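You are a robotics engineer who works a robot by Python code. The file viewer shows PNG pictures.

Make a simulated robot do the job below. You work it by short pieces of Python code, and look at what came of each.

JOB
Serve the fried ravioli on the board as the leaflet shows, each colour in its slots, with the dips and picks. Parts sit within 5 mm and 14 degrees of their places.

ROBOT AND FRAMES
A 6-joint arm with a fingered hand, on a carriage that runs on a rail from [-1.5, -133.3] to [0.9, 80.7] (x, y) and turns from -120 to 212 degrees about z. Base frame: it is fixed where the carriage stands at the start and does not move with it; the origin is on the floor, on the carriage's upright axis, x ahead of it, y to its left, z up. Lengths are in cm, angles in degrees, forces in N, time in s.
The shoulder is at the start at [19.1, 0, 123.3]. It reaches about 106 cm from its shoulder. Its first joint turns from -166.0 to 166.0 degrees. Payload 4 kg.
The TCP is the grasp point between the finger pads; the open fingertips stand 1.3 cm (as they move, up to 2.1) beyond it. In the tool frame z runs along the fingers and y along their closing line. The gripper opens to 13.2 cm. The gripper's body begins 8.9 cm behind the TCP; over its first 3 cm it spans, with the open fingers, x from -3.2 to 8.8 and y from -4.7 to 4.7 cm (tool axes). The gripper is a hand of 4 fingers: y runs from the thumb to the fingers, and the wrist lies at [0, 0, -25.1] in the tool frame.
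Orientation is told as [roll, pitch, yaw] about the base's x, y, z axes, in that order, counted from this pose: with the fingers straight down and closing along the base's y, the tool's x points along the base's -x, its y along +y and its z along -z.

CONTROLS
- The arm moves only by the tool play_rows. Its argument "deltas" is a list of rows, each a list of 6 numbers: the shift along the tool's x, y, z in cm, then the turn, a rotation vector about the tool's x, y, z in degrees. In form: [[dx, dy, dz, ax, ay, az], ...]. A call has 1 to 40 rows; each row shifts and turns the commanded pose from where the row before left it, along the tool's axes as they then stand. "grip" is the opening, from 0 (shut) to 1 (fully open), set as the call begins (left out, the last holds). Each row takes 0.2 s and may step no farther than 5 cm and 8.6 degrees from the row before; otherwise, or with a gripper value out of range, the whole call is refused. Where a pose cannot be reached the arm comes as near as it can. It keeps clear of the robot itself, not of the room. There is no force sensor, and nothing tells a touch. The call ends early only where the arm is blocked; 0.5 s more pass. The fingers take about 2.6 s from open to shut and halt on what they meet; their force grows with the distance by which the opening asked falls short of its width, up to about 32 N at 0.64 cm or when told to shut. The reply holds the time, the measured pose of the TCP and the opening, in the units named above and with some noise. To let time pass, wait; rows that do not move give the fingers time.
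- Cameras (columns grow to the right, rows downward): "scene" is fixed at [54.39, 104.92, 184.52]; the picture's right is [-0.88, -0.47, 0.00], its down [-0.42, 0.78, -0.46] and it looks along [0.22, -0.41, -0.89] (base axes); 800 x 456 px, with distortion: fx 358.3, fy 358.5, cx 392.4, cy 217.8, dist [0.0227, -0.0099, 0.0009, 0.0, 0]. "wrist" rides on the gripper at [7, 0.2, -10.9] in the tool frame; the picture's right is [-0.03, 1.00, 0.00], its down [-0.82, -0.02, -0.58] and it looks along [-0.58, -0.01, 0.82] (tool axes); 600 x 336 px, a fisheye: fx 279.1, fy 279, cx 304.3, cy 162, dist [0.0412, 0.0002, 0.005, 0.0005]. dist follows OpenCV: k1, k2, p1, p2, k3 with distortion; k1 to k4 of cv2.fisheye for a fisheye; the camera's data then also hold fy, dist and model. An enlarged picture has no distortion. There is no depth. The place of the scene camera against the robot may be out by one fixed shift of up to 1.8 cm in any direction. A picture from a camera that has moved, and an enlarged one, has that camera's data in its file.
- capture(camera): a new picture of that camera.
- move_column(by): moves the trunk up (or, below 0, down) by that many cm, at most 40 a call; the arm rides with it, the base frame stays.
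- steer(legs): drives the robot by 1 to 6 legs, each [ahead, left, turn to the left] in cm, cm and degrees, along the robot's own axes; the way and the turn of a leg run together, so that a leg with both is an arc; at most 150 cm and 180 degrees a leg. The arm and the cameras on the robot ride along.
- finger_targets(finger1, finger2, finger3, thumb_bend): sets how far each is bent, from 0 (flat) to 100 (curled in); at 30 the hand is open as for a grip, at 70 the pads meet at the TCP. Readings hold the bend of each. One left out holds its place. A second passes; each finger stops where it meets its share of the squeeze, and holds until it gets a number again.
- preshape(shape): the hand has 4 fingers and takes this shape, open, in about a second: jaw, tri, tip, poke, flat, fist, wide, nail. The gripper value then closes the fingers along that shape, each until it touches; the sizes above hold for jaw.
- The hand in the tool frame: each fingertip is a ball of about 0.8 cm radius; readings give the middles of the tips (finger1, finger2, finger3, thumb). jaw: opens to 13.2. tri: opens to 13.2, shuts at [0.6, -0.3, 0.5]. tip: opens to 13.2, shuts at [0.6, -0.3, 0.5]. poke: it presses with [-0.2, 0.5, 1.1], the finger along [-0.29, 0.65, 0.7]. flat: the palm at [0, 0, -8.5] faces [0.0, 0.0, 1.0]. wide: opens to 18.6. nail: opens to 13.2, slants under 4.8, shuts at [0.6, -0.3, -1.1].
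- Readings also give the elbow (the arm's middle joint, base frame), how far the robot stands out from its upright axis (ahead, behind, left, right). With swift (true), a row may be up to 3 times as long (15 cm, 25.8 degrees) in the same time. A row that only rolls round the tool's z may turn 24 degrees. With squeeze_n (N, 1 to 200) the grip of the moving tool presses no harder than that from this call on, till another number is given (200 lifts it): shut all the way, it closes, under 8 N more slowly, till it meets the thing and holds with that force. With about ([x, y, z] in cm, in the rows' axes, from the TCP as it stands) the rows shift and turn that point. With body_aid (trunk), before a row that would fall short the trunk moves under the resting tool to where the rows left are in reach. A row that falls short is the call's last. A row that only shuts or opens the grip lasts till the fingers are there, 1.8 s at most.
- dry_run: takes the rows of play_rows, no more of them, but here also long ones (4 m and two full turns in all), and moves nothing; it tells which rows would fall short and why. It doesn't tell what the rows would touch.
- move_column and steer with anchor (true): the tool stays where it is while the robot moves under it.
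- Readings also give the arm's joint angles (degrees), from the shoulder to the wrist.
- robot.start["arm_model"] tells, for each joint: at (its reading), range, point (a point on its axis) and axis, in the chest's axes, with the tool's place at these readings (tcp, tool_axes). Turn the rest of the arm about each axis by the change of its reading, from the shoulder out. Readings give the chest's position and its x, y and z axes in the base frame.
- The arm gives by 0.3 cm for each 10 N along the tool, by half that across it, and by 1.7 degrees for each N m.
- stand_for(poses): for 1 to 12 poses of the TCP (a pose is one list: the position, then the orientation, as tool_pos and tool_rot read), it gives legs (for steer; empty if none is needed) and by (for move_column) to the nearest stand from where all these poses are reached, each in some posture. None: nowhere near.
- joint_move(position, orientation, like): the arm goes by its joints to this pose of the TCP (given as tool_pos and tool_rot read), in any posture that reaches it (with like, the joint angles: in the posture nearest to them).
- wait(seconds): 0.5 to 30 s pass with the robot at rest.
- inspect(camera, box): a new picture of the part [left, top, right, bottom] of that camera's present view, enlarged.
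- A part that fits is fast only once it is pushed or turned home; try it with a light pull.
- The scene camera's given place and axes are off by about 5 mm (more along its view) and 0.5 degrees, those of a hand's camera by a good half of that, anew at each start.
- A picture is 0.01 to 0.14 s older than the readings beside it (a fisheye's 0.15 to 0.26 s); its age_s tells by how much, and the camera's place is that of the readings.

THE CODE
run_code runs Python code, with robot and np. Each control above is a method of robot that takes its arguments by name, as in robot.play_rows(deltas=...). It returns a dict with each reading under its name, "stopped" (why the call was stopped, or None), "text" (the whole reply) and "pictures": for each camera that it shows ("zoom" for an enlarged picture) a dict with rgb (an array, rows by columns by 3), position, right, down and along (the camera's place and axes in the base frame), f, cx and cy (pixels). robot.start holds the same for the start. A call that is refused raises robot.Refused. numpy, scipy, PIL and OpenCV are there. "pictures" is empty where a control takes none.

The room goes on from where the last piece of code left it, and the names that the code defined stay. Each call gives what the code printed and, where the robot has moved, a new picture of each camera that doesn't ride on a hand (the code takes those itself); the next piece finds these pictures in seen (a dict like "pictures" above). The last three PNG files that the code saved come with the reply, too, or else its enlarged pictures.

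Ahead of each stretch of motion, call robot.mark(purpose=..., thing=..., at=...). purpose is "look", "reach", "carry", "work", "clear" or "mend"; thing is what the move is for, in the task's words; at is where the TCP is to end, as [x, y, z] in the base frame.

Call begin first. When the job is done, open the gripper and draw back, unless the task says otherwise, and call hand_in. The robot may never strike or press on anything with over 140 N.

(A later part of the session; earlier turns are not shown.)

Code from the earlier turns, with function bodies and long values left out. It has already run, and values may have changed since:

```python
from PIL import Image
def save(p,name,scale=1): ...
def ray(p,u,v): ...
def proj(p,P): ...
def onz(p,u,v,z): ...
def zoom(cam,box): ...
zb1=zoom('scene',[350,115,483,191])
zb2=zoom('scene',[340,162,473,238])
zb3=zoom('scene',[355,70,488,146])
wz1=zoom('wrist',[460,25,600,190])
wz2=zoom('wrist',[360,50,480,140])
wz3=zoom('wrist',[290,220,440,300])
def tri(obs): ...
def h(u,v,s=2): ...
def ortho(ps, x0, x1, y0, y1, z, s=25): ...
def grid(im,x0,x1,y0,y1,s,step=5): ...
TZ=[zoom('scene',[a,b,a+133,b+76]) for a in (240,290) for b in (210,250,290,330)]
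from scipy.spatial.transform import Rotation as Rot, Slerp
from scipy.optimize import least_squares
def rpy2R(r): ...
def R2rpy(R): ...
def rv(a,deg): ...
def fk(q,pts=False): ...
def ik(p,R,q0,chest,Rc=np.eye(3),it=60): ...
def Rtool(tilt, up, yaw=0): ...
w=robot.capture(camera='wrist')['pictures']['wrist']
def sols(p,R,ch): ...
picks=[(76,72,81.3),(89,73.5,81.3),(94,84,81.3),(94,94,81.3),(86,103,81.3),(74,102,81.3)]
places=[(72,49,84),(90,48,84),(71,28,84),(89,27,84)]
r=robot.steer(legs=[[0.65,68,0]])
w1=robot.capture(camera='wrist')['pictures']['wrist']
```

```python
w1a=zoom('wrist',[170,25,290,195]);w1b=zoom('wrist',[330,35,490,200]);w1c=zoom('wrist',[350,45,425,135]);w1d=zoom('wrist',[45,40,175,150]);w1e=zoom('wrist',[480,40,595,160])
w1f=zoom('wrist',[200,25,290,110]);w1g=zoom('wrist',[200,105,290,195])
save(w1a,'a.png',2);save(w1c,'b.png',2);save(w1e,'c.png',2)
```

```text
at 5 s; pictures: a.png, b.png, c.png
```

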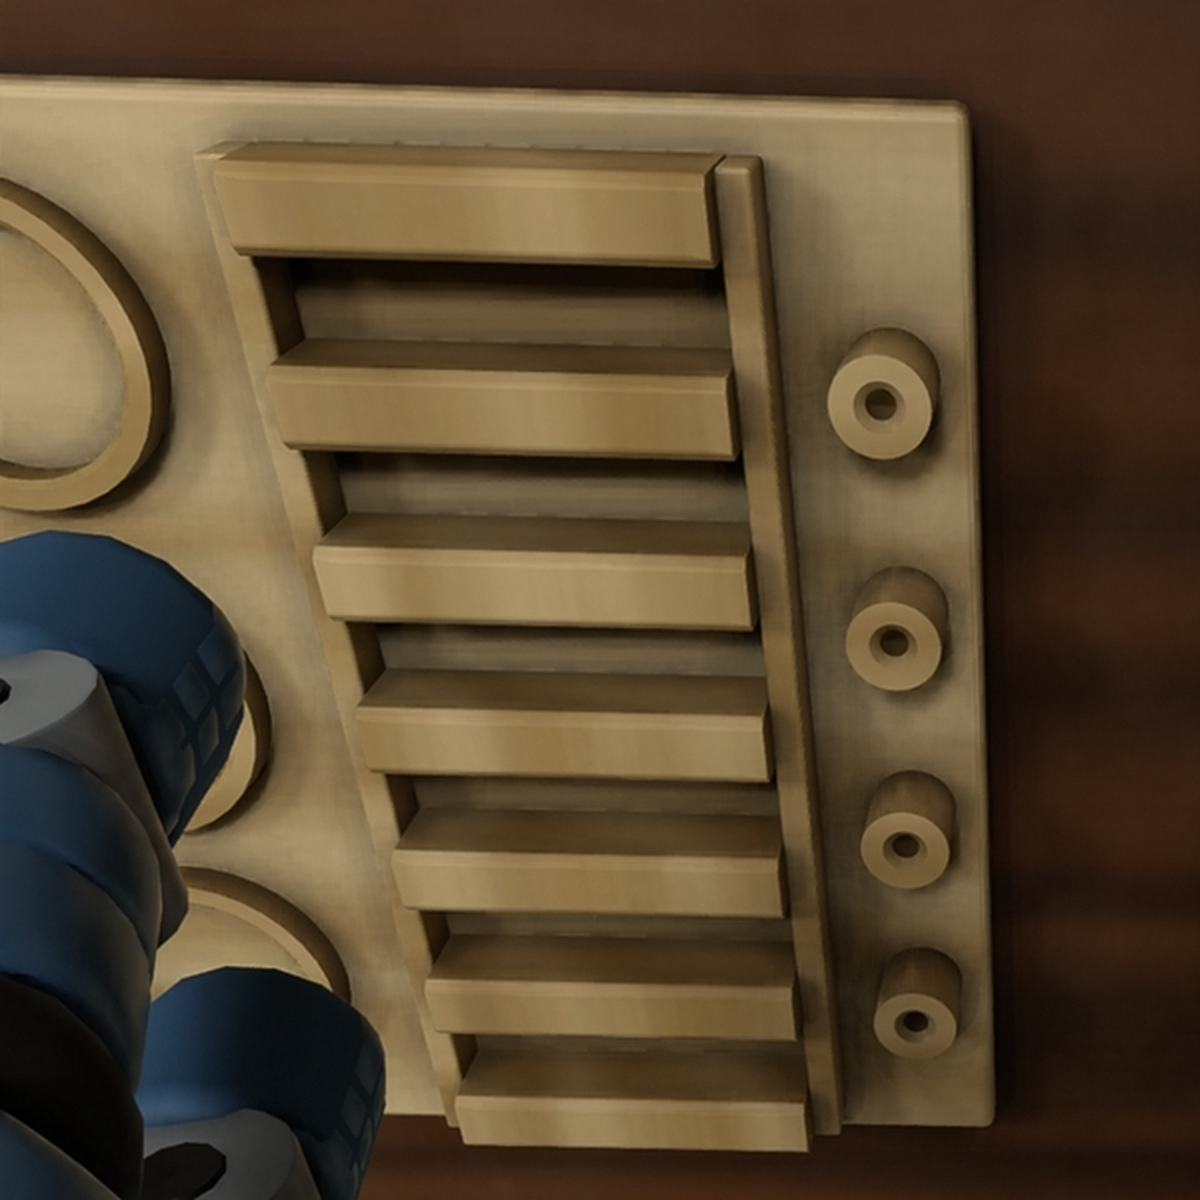

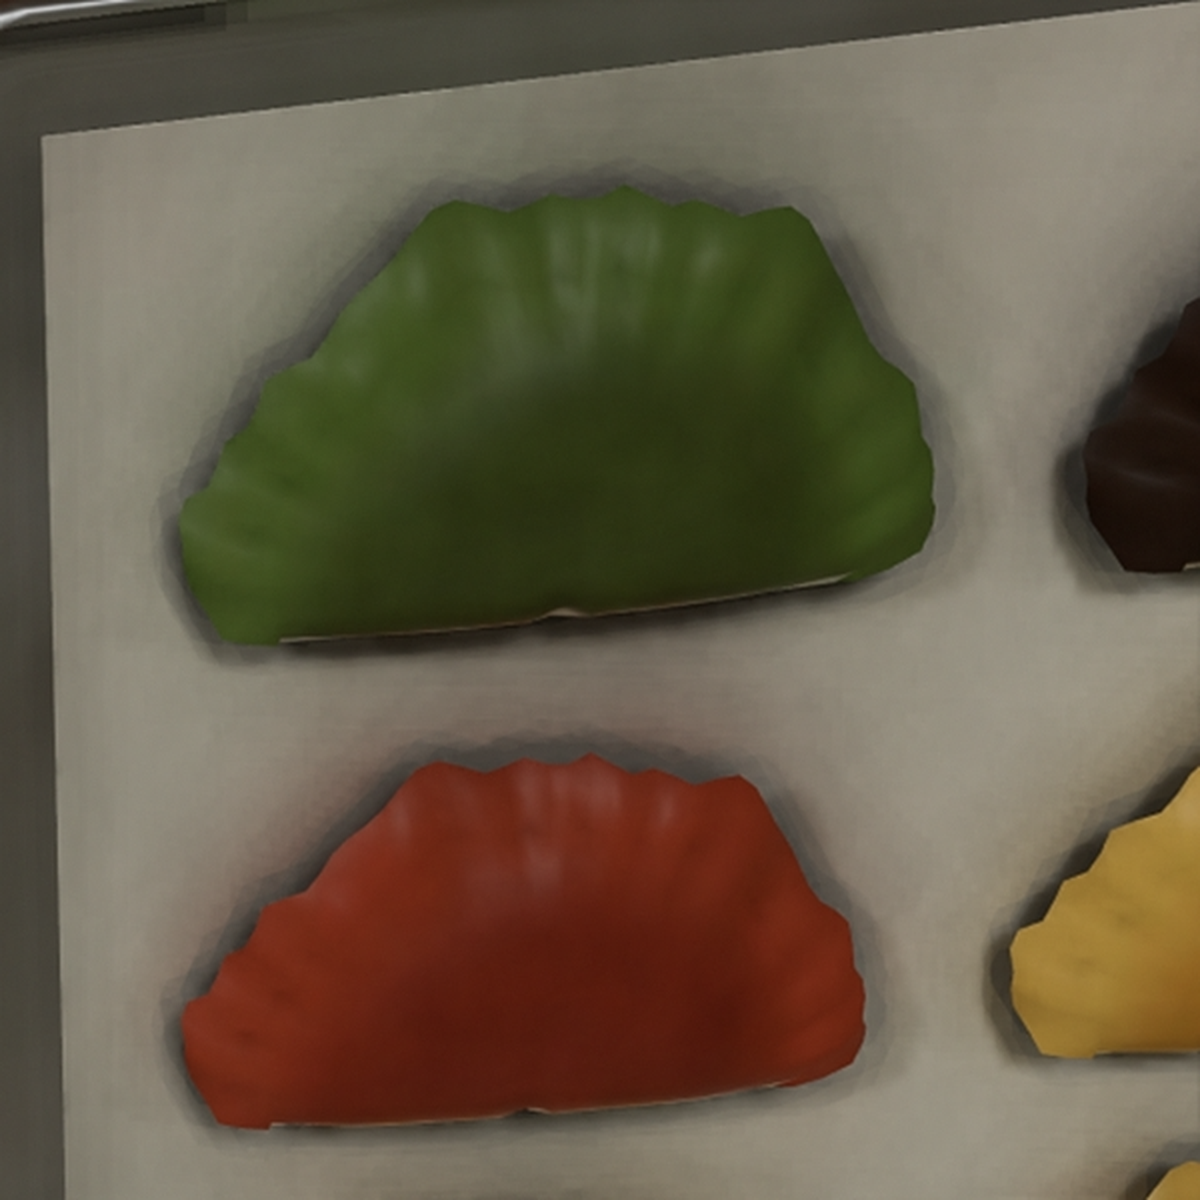

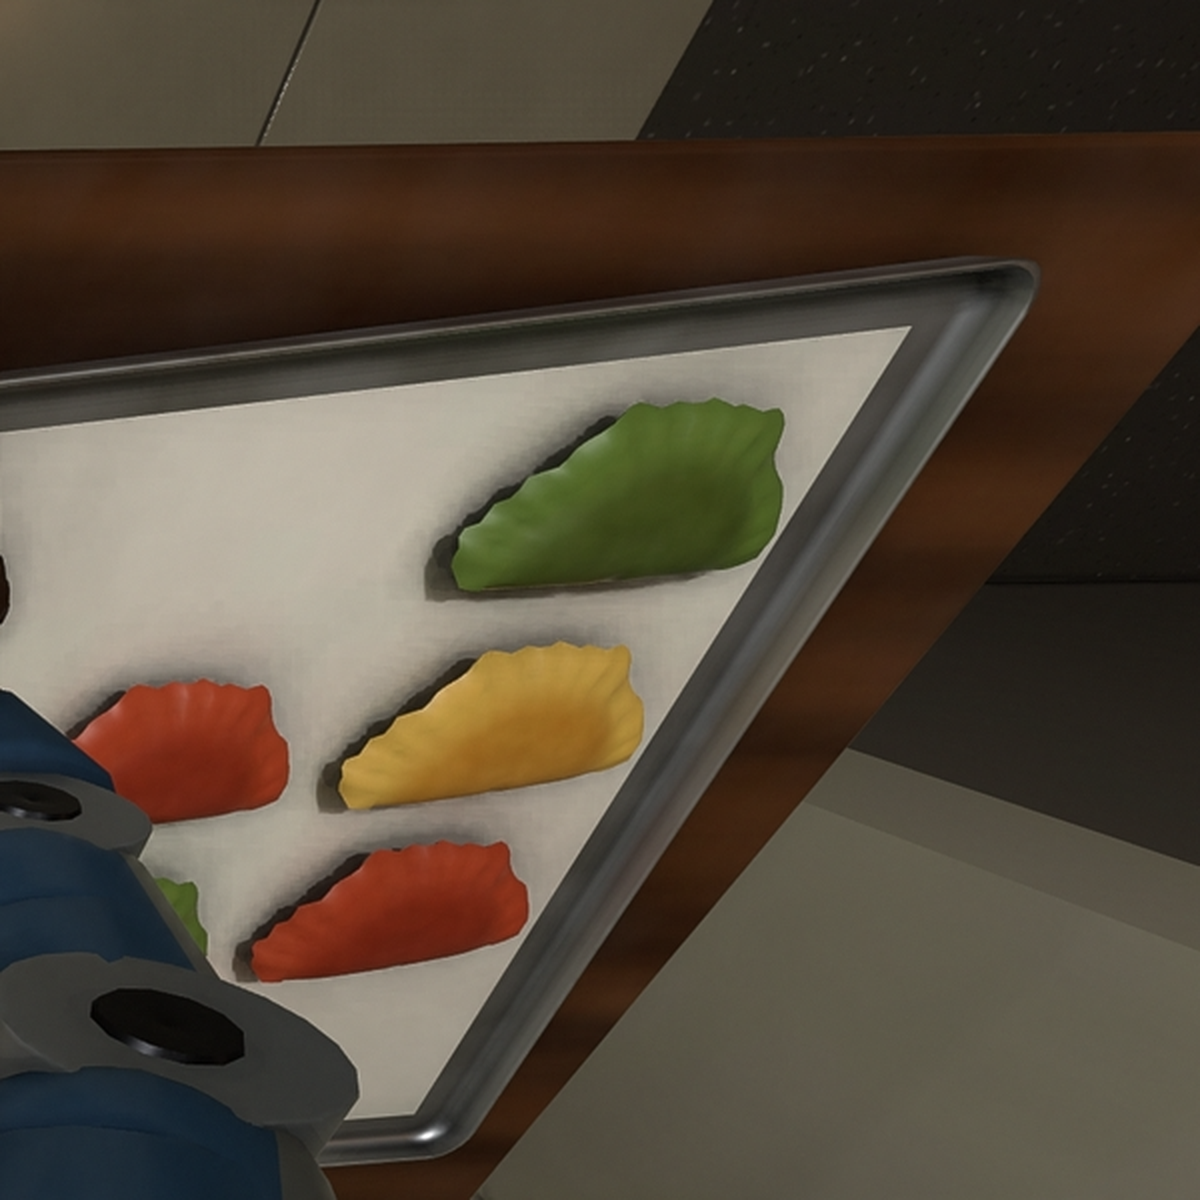

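```python
from scipy.ndimage import map_coordinates, gaussian_filter, gaussian_filter1d
def gray(p,s=0.7):
    if '_g' not in p: p['_g']=gaussian_filter(p['rgb'].astype(float),(s,s,0))
    return p['_g']
def samp(p,P):
    uv=proj(p,P.reshape(-1,3));g=gray(p)
    v=np.stack([map_coordinates(g[...,c],[uv[:,1],uv[:,0]],order=1,cval=np.nan) for c in range(3)],-1)
    return v.reshape(P.shape[:-1]+(3,))
def fitcirc(p,c,r,win=0.25,n=72,iters=3,sign=0,fixr=False):
    c=np.array(c,float);a=np.linspace(0,2*np.pi,n,endpoint=False);D=np.stack([np.cos(a),np.sin(a),0*a],-1)
    for it in range(iters):
        t=np.linspace(-win,win,41);V=samp(p,c+D[:,None]*(r+t)[None,:,None])
        G=np.gradient(V,axis=1);G=np.linalg.norm(G,axis=-1) if sign==0 else sign*G.sum(-1)
        ok=~np.isnan(G).any(1);G=np.nan_to_num(G);k=G.argmax(1);w=np.minimum(G.max(1),np.percentile(G.max(1),60)).clip(0)
        Q=(c+D*(r+t[k])[:,None])[ok];w=w[ok]/w.max()
        f=lambda x:(np.hypot(Q[:,0]-x[0],Q[:,1]-x[1])-(r if fixr else x[2]))*w
        s=least_squares(f,[c[0],c[1],r],loss='cauchy',f_scale=0.02);c[:2]=s.x[:2]
        if not fixr:r=s.x[2]
        win=max(win*.6,.08)
    return c,r,np.median(np.abs(s.fun))
OBS=[]  # name, cam, picture, pixel
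def addpx(name,cam,p,u,v,s=2): OBS.append((name,cam,p,np.array(h(u,v,s))))
def addcirc(name,cam,p,u,v,z,r,s=2,**k):
    c=onz(p,*h(u,v,s),z)[0];c2,r2,e=fitcirc(p,c,r,**k);print(name,cam,c2,'moved',c2[:2]-c[:2],'r %.3f e %.3f'%(r2,e))
    OBS.append((name,cam,p,proj(p,c2)[0]))
for n,u,v in (('P1',880.5,407),('P2',894,645),('P3',905.5,846),('P4',915,1025)): addcirc(n,'w',w1a,u,v,83.5,1.0,win=.15)
for n,u,v in (('P1',822,688),('P2',660,601),('P3',502,517),('P4',347,435)): addcirc(n,'s',zb2,u,v,83.5,1.0,win=.15)
for n,u,v in (('P3',1099,848),('P4',976,957)): addcirc(n,'w',wz1,u,v,83.5,1.0,win=.15)
for n,u,v in (('R1',1025,799),('R2',785,683),('R3',553,569)): addcirc(n,'s',zb1,u,v,82.2,2.65,win=.2)
for n,u,v in (('R1',835,545),('R2',655,761),('R3',512,934)): addcirc(n,'w',wz1,u,v,82.2,2.65,win=.2)
save(w1d,'a.png',2);save(w1b,'b.png',2)
sp=zoom('scene',[300,210,433,286]);sq=zoom('scene',[235,320,368,396])
im=np.vstack([sp['rgb'],sq['rgb']]);Image.fromarray(im).resize((1600,1816),Image.LANCZOS).save('c.png')
```

```text
P1 w [74.55 56.59 83.5 ] moved [ 0.01 -0.02] r 0.996 e 0.004
P2 w [79.51 56.35 83.5 ] moved [ 0.04 -0.03] r 0.994 e 0.005
P3 w [84.47 56.1  83.5 ] moved [ 0.12 -0.03] r 0.995 e 0.005
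P4 w [89.42 55.85 83.5 ] moved [ 0.03 -0.02] r 0.991 e 0.007
P1 s [74.36 56.71 83.5 ] moved [-0.03  0.04] r 1.005 e 0.005
P2 s [79.35 56.46 83.5 ] moved [-0.06  0.08] r 0.999 e 0.007
P3 s [84.34 56.19 83.5 ] moved [-0.05  0.09] r 1.003 e 0.007
P4 s [89.32 55.95 83.5 ] moved [-0.05  0.11] r 0.999 e 0.006
P3 w [84.78 56.23 83.5 ] moved [0.04 0.02] r 1.011 e 0.022
P4 w [89.78 55.97 83.5 ] moved [-0.   -0.06] r 1.012 e 0.024
R1 s [73.06 39.02 82.2 ] moved [-0.02  0.11] r 2.620 e 0.011
R2 s [80.84 38.61 82.2 ] moved [-0.02  0.05] r 2.612 e 0.010
R3 s [88.61 38.23 82.2 ] moved [-0.02  0.09] r 2.619 e 0.011
R1 w [73.58 39.2  82.2 ] moved [-0.11 -0.15] r 2.708 e 0.012
R2 w [81.42 38.61 82.2 ] moved [ 0.09 -0.21] r 2.613 e 0.016
R3 w [89.18 38.16 82.2 ] moved [ 0.1  -0.16] r 2.616 e 0.016
at 5 s; pictures: a.png, b.png, c.png
```

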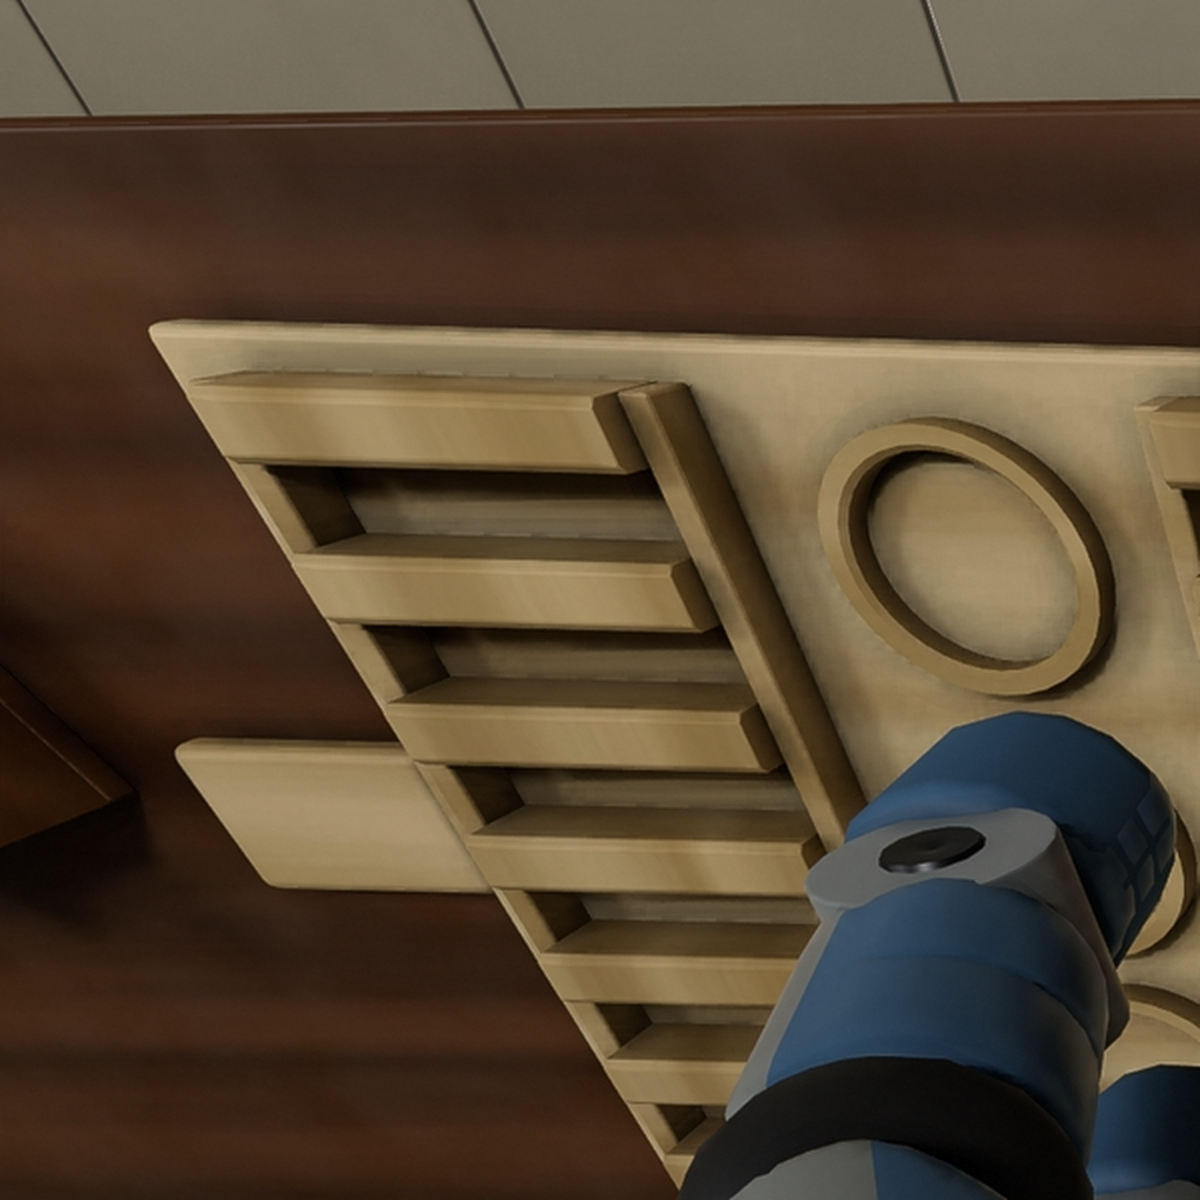

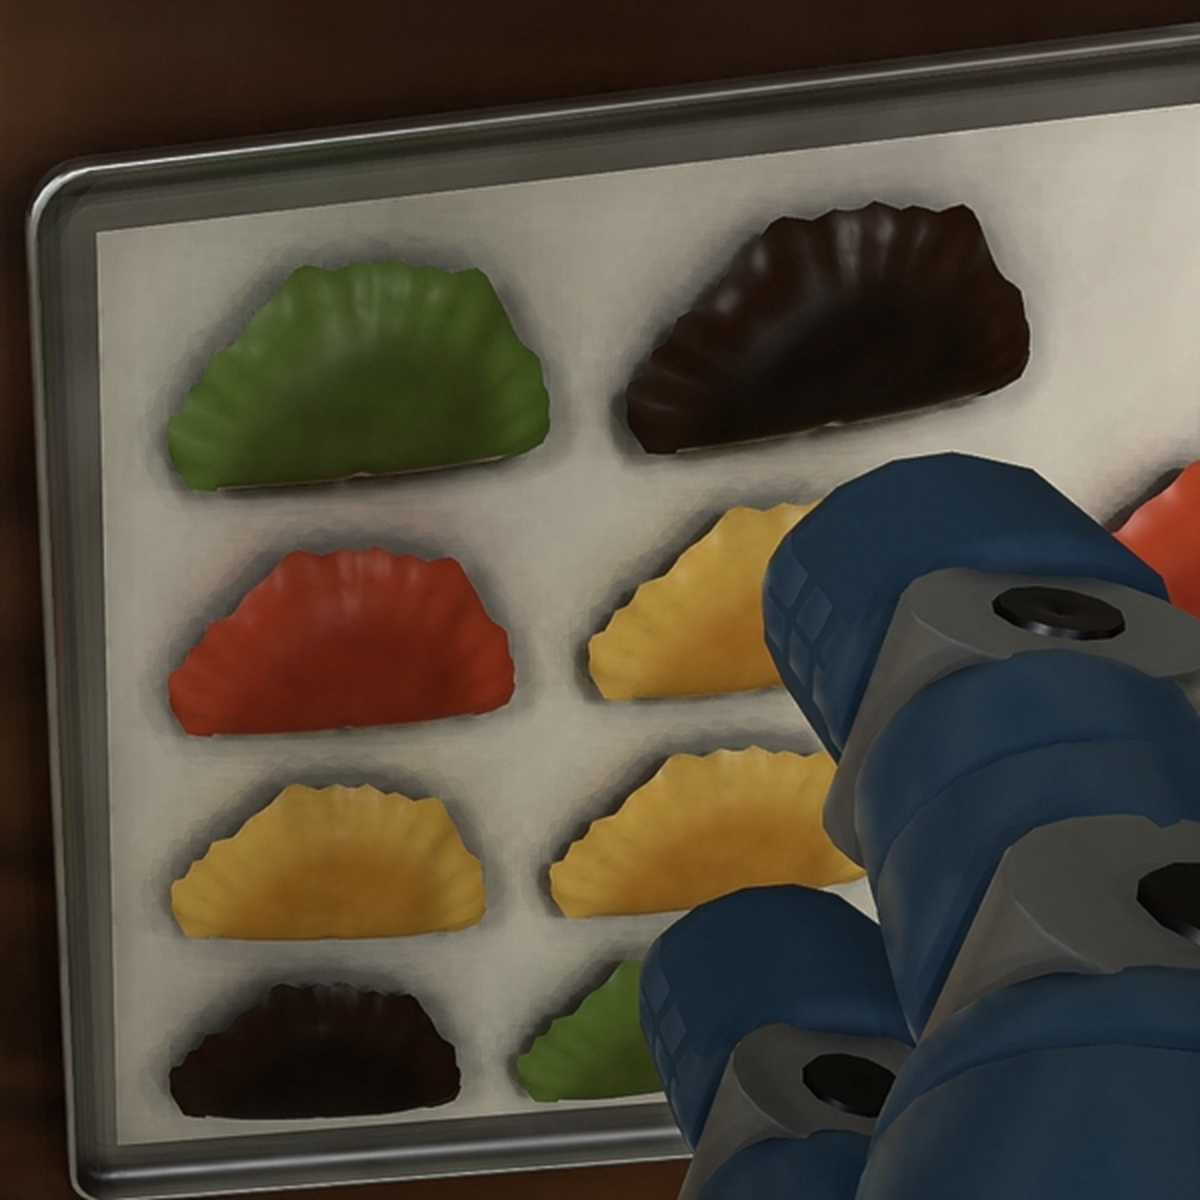

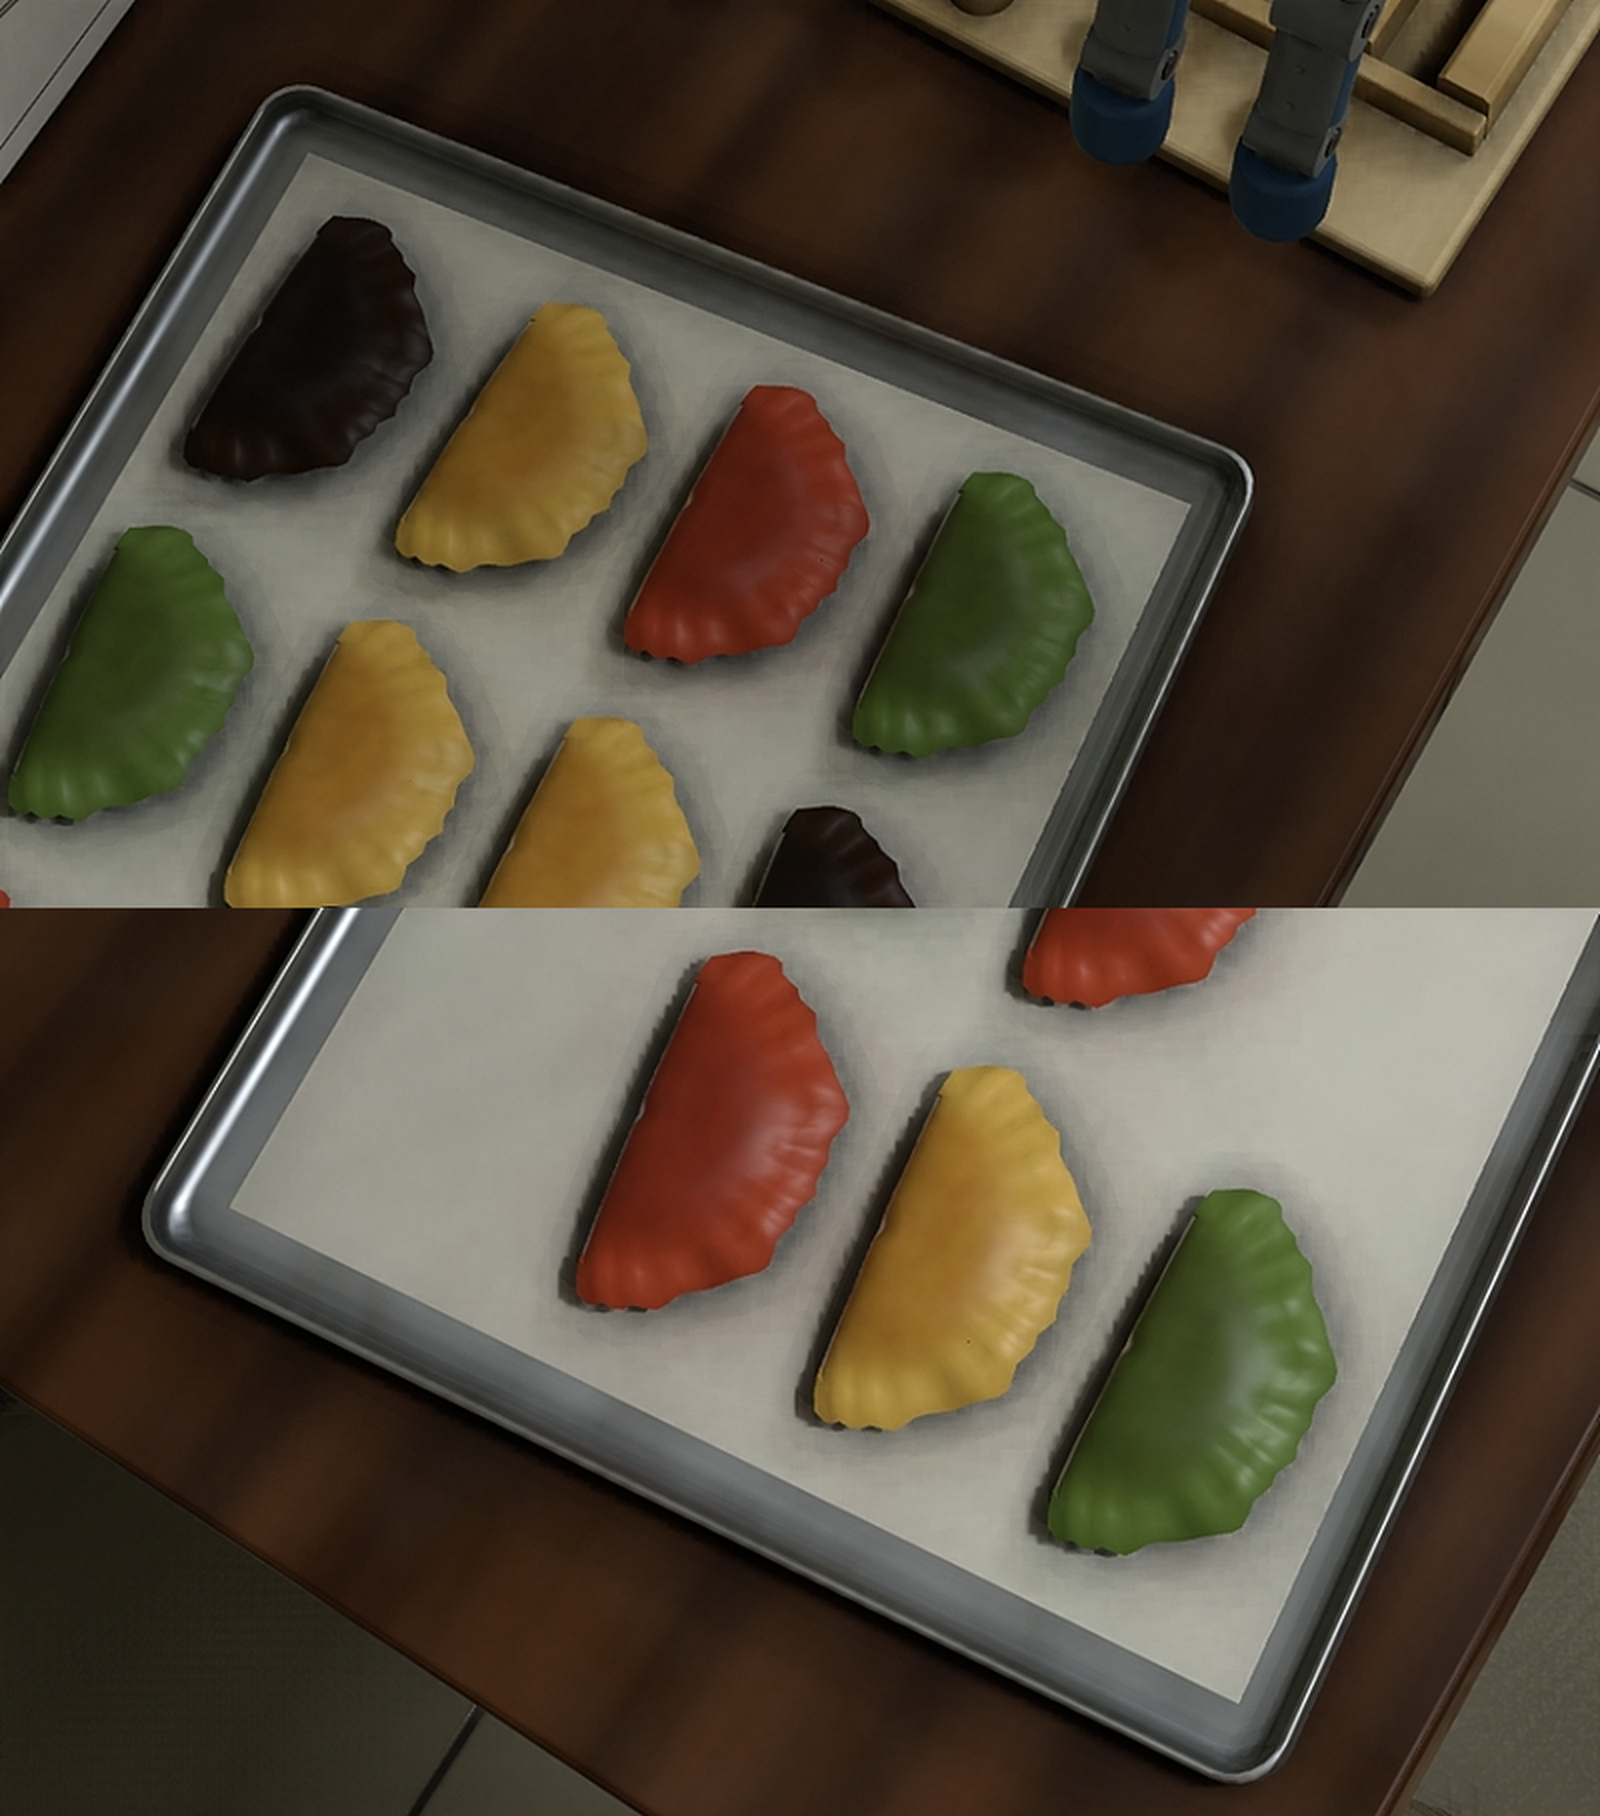

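```python
OBS=[o for o in OBS if not(o[0]=='R1' and o[2] is wz1)]
addcirc('R1','w',wz1,826,541,82.2,2.62,win=.3,fixr=True)
addcirc('R1','w',w1d,960,560,82.2,2.62,win=.2,fixr=True)
for n,p,u,v in (('T1',w1b,96,232),('T2',w1b,117,1145),('T3',w1e,911,325),('T4',w1e,413,1114),('KA',wz2,479,704),('KB',wz2,786,626),('KC',wz2,508,933),('B1',wz2,233,477),('B2',wz2,784,327),('B3',wz2,279,926),('GC',wz3,793,576),('N1',w1c,567,609),('A1',w1c,457,200),('A2',w1c,792,206)): addpx(n,'w',p,u,v)
for n,p,u,v in (('T1',sp,1190,504),('T2',sp,308,152),('T3',sq,1240,795),('T4',sq,230,299),('KA',zb3,1410,349),('KB',zb3,1392,444),('KC',zb3,1285,334),('B1',zb3,1460,437),('B2',zb3,1424,623),('B3',zb3,1212,394),('GC',zb3,236,177),('N1',sp,909,597),('A1',sp,1094,611),('A2',sp,1022,736)): addpx(n,'s',p,u,v)
CAL={'w':np.zeros(6),'s':np.zeros(6)}
def corr(p,cam,d=None):
    d=CAL[cam] if d is None else d
    R=np.stack([p['right'],p['down'],p['along']],1);U,_,Vt=np.linalg.svd(R);R=U@Vt
    q=dict(p);q['position']=np.array(p['position'])+R@d[:3]
    R=R@Rot.from_rotvec(np.radians(d[3:])).as_matrix();q['right'],q['down'],q['along']=R.T
    return q
GROUPS=[['P1','P2','P3','P4'],['R1','R2','R3'],['T1','T2','T3','T4'],['KA','KB','KC'],['B1','B2','B3']]
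def bundle(verbose=True,extra=None):
    names=sorted({o[0] for o in OBS});X0=[]
    for n in names: X0.append(tri([(corr(p,c),*uv) for m,c,p,uv in OBS if m==n])[0])
    poses=sorted({tuple(p['position']) for m,c,p,uv in OBS if c=='w'})
    # rays in camera frames
    L=[]
    for m,c,p,uv in OBS:
        R=np.stack([p['right'],p['down'],p['along']],1);U,_,Vt=np.linalg.svd(R)
        L.append((names.index(m),c,np.array(p['position']),U@Vt,np.linalg.solve(R,ray(p,*uv)[0]),poses.index(tuple(p['position'])) if c=='w' else -1))
    nP=len(poses)
    def f(x,det=False):
        D={'w':x[:6],'s':x[6:12]};E=x[12:12+6*nP].reshape(-1,6);X=x[12+6*nP:].reshape(-1,3);r=[]
        for i,c,o,R,d,k in L:
            dd=D[c]+(E[k] if k>=0 else 0)
            oo=o+R@dd[:3];v=(R@Rot.from_rotvec(np.radians(dd[3:])).as_matrix()@d);v/=np.linalg.norm(v)
            r.append(np.cross(v,X[i]-oo)/0.03)
        if det: return np.linalg.norm(r,axis=1)*0.03
        r=list(np.concatenate(r))
        r+=list(x[:3]/0.25)+list(x[3:6]/0.3)+list(x[6:9]/1.0)+list(x[9:12]/0.5)+list((E/np.array([.03,.03,.03,.05,.05,.05])).ravel())
        for g in GROUPS:
            z=np.array([X[names.index(n),2] for n in g if n in names]);r+=list((z-z.mean())/0.01)
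        if extra: r+=list(extra(D,dict(zip(names,X))))
        return np.array(r)
    s=least_squares(f,np.r_[CAL['w'],CAL['s'],np.zeros(6*nP),np.ravel(X0)],loss='soft_l1',f_scale=2)
    CAL['w']=s.x[:6];CAL['s']=s.x[6:12];X=s.x[12+6*nP:].reshape(-1,3)
    sd=np.sqrt(np.diag(np.linalg.inv(s.jac.T@s.jac)));res=f(s.x,True)
    if verbose:
        print(CAL,'sd',sd[:12]);print('pose dev',s.x[12:12+6*nP].reshape(-1,6))
        for i,n in enumerate(names): print(n,X[i],sd[12+6*nP:].reshape(-1,3)[i],np.array([res[j] for j in range(len(L)) if L[j][0]==i]))
    return dict(zip(names,X))
PTS=bundle()
```

```text
R1 w [73.62 39.01 82.2 ] moved [0.06 0.05] r 2.620 e 0.015
R1 w [73.39 38.96 82.2 ] moved [0.12 0.09] r 2.620 e 0.011
{'w': array([ 0.  ,  0.06, -0.01, -0.1 , -0.04, -0.21]), 's': array([ 0.58,  0.6 ,  0.46,  0.44, -0.39, -0.3 ])} sd [0.24 0.25 0.24 0.1  0.08 0.06 0.37 0.34 0.34 0.12 0.16 0.07]
pose dev [[-0.   -0.    0.    0.01 -0.    0.  ]
 [ 0.    0.   -0.   -0.01  0.   -0.01]]
A1 [73.13 70.72 81.69] [0.26 0.25 0.27] [0.05 0.05]
A2 [73.28 74.35 81.28] [0.26 0.25 0.27] [0.03 0.03]
B1 [74.11  1.64 83.73] [0.26 0.25 0.26] [0.01 0.01]
B2 [72.13  9.34 83.73] [0.26 0.25 0.26] [0. 0.]
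B3 [81.76  3.62 83.73] [0.26 0.25 0.26] [0.04 0.04]
GC [113.6   10.2   84.05] [0.27 0.26 0.27] [0. 0.]
KA [75.8   4.05 88.63] [0.26 0.25 0.25] [0.01 0.01]
KB [74.78  7.93 88.63] [0.26 0.25 0.25] [0.01 0.01]
KC [79.38  5.26 88.63] [0.26 0.25 0.25] [0.02 0.02]
N1 [77.51 72.58 81.6 ] [0.26 0.25 0.27] [0. 0.]
P1 [74.7  56.51 83.47] [0.26 0.25 0.26] [0. 0.]
P2 [79.68 56.28 83.47] [0.26 0.25 0.26] [0. 0.]
P3 [84.66 56.04 83.47] [0.26 0.25 0.26] [0.   0.01 0.01]
P4 [89.65 55.81 83.47] [0.26 0.25 0.26] [0.01 0.01 0.  ]
R1 [73.57 38.82 82.21] [0.26 0.26 0.25] [0.01 0.   0.02]
R2 [81.34 38.44 82.21] [0.26 0.25 0.26] [0.01 0.01]
R3 [89.11 38.07 82.21] [0.26 0.25 0.26] [0.01 0.01]
T1 [72.63 66.52 80.48] [0.26 0.25 0.27] [0.01 0.01]
T2 [98.47 68.83 80.48] [0.28 0.26 0.27] [0.01 0.01]
T3 [ 68.94 107.25  80.48] [0.26 0.28 0.27] [0.01 0.01]
T4 [ 94.8  109.58  80.48] [0.29 0.29 0.28] [0.01 0.01]
at 5 s; pictures: none, as the robot has not moved
```

```python
robot.mark(purpose='reach',thing='yellow ravioli',at=[88,73.6,81.4])
r=robot.preshape(shape='wide');print(r['bend'],r['fingertips'],r['opening'])
r=robot.finger_targets(finger2=44,finger3=44);print(r['text']);ST=r
w=robot.capture(camera='wrist')['pictures']['wrist'];save(w,'a.png',2.5);w2=w
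save(zoom('scene',[350,150,490,240]),'b.png',1.8)
```

```text
[2.0, 2.0, 2.0, 0.0] [[1.77, 10.23, -1.15], [-1.69, 10.18, -1.22], [-1.77, -10.17, -1.17], [1.84, -10.08, -1.38]] 18.6
time: 6.9
tool_pos: [71.56, 61.62, 106.39]
tool_rot: [0.0, 0.0, 0.1]
opening: 18.87
shape: fingers
bend: [2.0, 34.0, 34.0, 0.0]
fingertips: [[1.77, 10.18, -1.29], [-1.82, 6.6, 0.63], [-1.79, -6.59, 0.49], [1.84, -10.08, -1.38]]
joint angles: [9.2, 30.9, 0.0, 109.1, 0.0, 40.1, -99.2]
elbow: [44.53, 65.97, 157.71]
trunk travel left (down, up): [-54.8, 8.1]
robot x, y, heading: [0.44, 70.09, 0.4]
stands out: [76.4, 30.0, 34.0, 226.3]
chest position: [19.87, 69.87, 123.35]
chest axes: [[1.0, 0.0014, 0.0], [-0.0014, 1.0, 0.0], [0.0, 0.0, 1.0]]
at 7 s; pictures: scene, a.png, b.png
```

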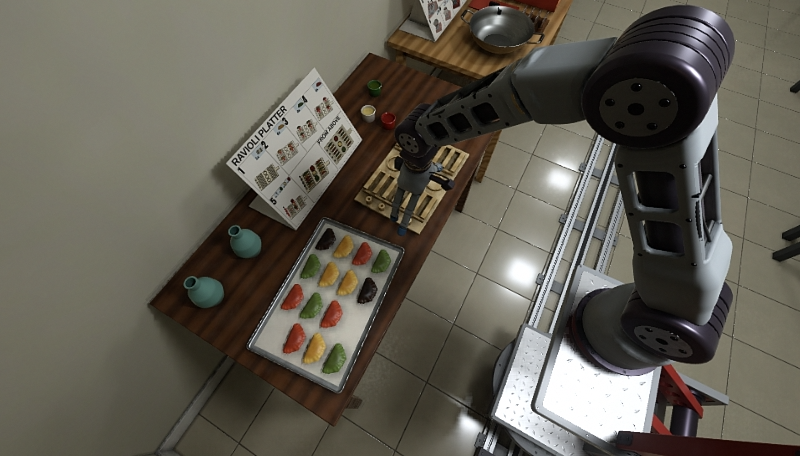

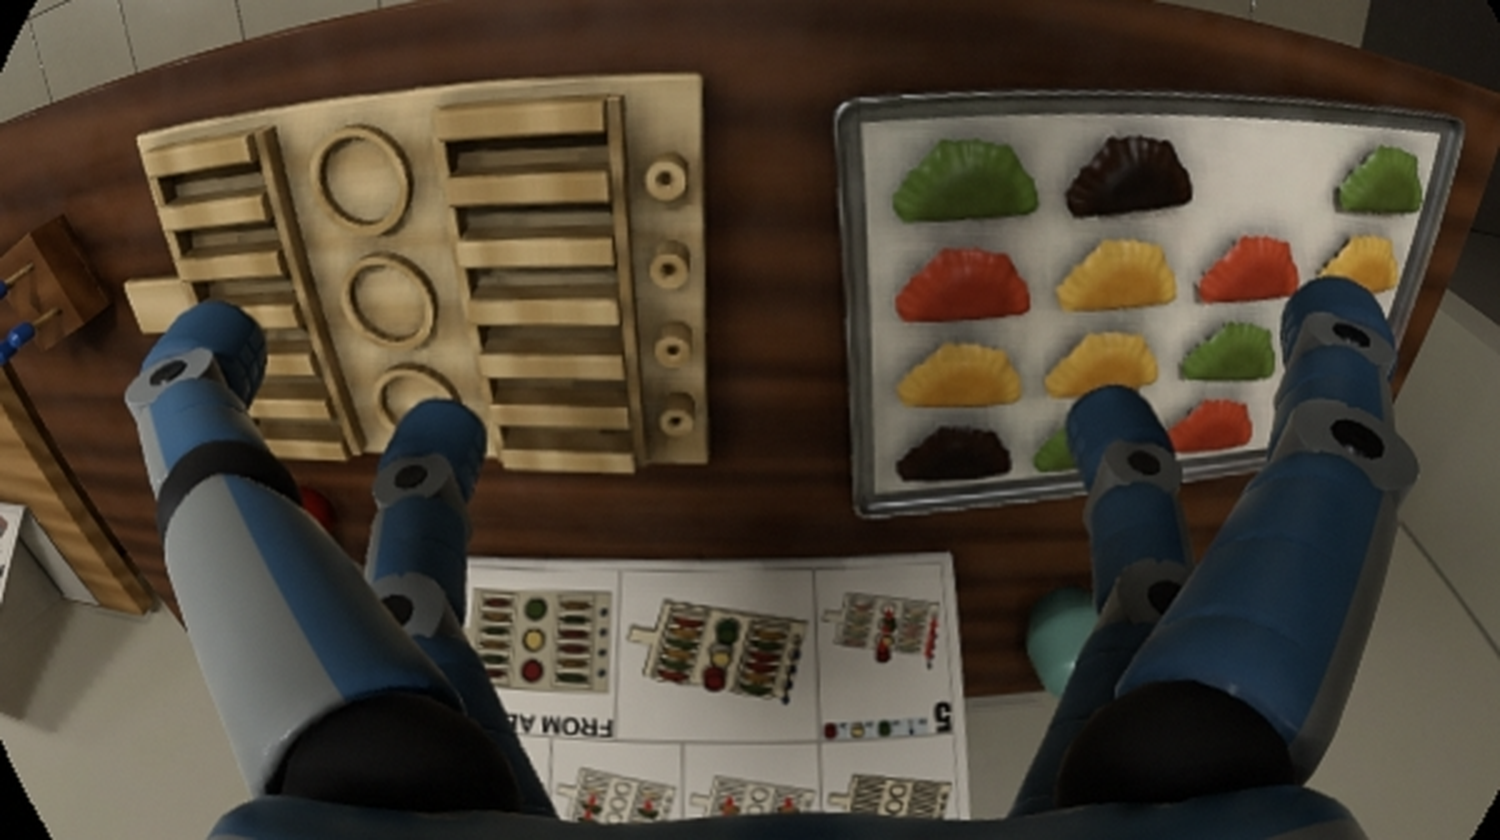

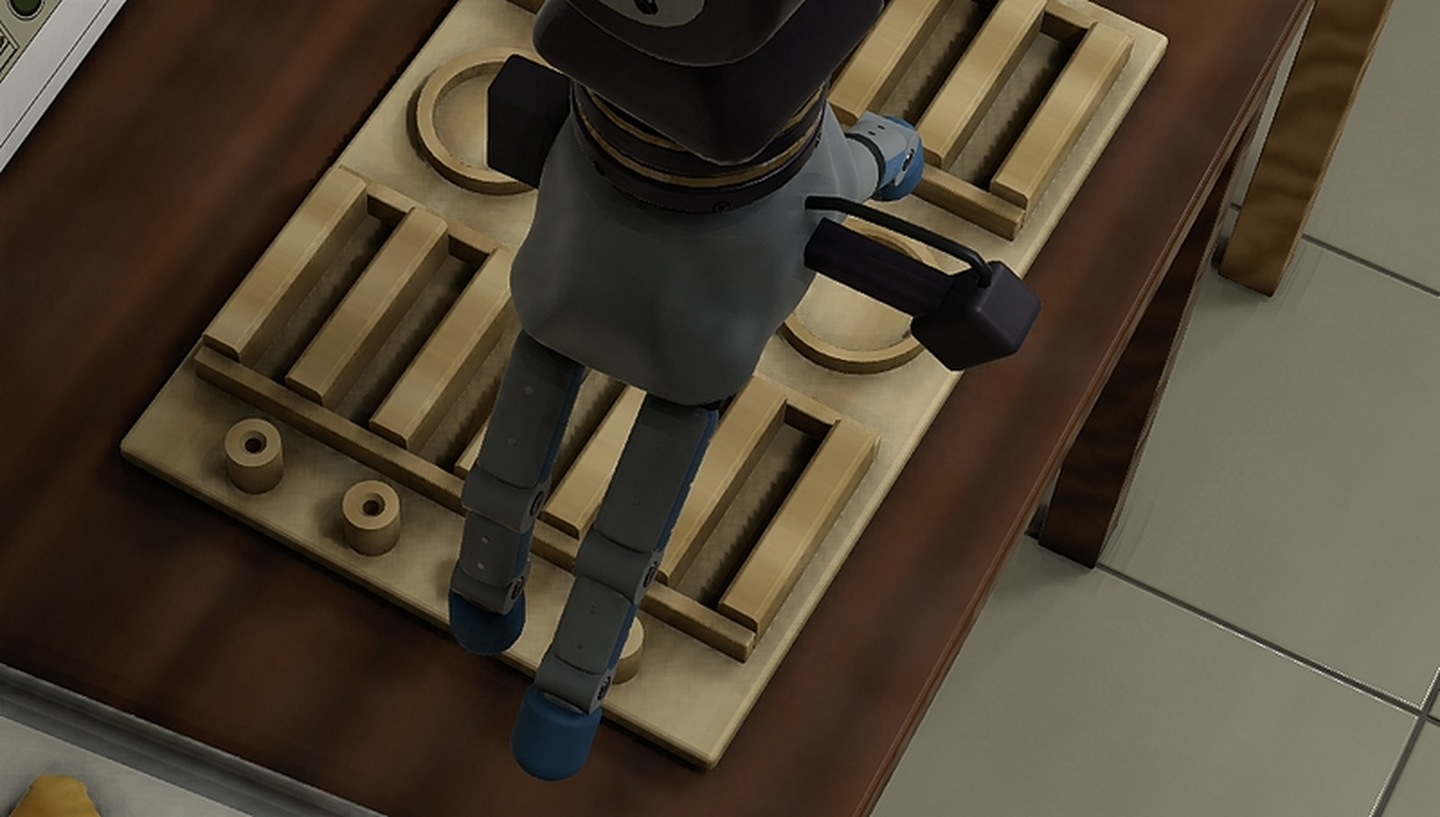

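```python
r=robot.capture(camera='wrist');print(r['text']);print(r.keys())
save(r['pictures']['wrist'],'a.png',2)
```

```text
taken
dict_keys(['stopped', 'text', 'taken', 'pictures'])
at 7 s; pictures: a.png
```

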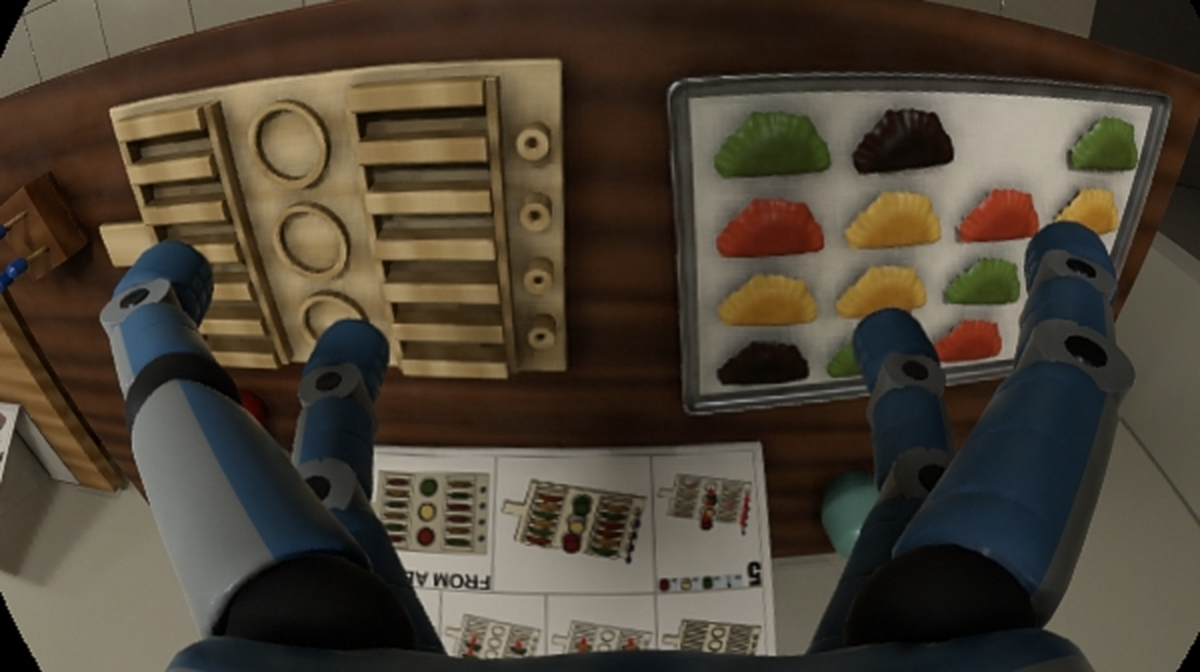

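```python
w2a=zoom('wrist',[120,45,200,185]);w2b=zoom('wrist',[410,85,490,170]);w2c=zoom('wrist',[350,125,425,200])
for n in ('R1','R2'):
    uv=proj(corr(w2a,'w'),PTS[n])[0];addcirc(n,'w',w2a,*uv,82.2,2.62,s=1,win=.2,fixr=True)
PTS=bundle(False)
cs_=[corr(p,'s') for p in TZ]
A=ortho(cs_,70,93,66,90,81.45,50);B=ortho([corr(p,'w') for p in (w1c,w2b,w2c)],70,93,66,90,81.45,50)
Image.fromarray(grid(A,70,93,66,90,50,2)).save('a.png');Image.fromarray(grid(B,70,93,66,90,50,2)).save('b.png')
Image.fromarray(np.stack([A[...,2],B[...,2],B[...,2]],-1)).save('c.png')
```

```text
R1 w [73.41 39.06 82.2 ] moved [0.03 0.09] r 2.620 e 0.011
R2 w [81.16 38.68 82.2 ] moved [0.03 0.1 ] r 2.620 e 0.020
at 7 s; pictures: a.png, b.png, c.png
```

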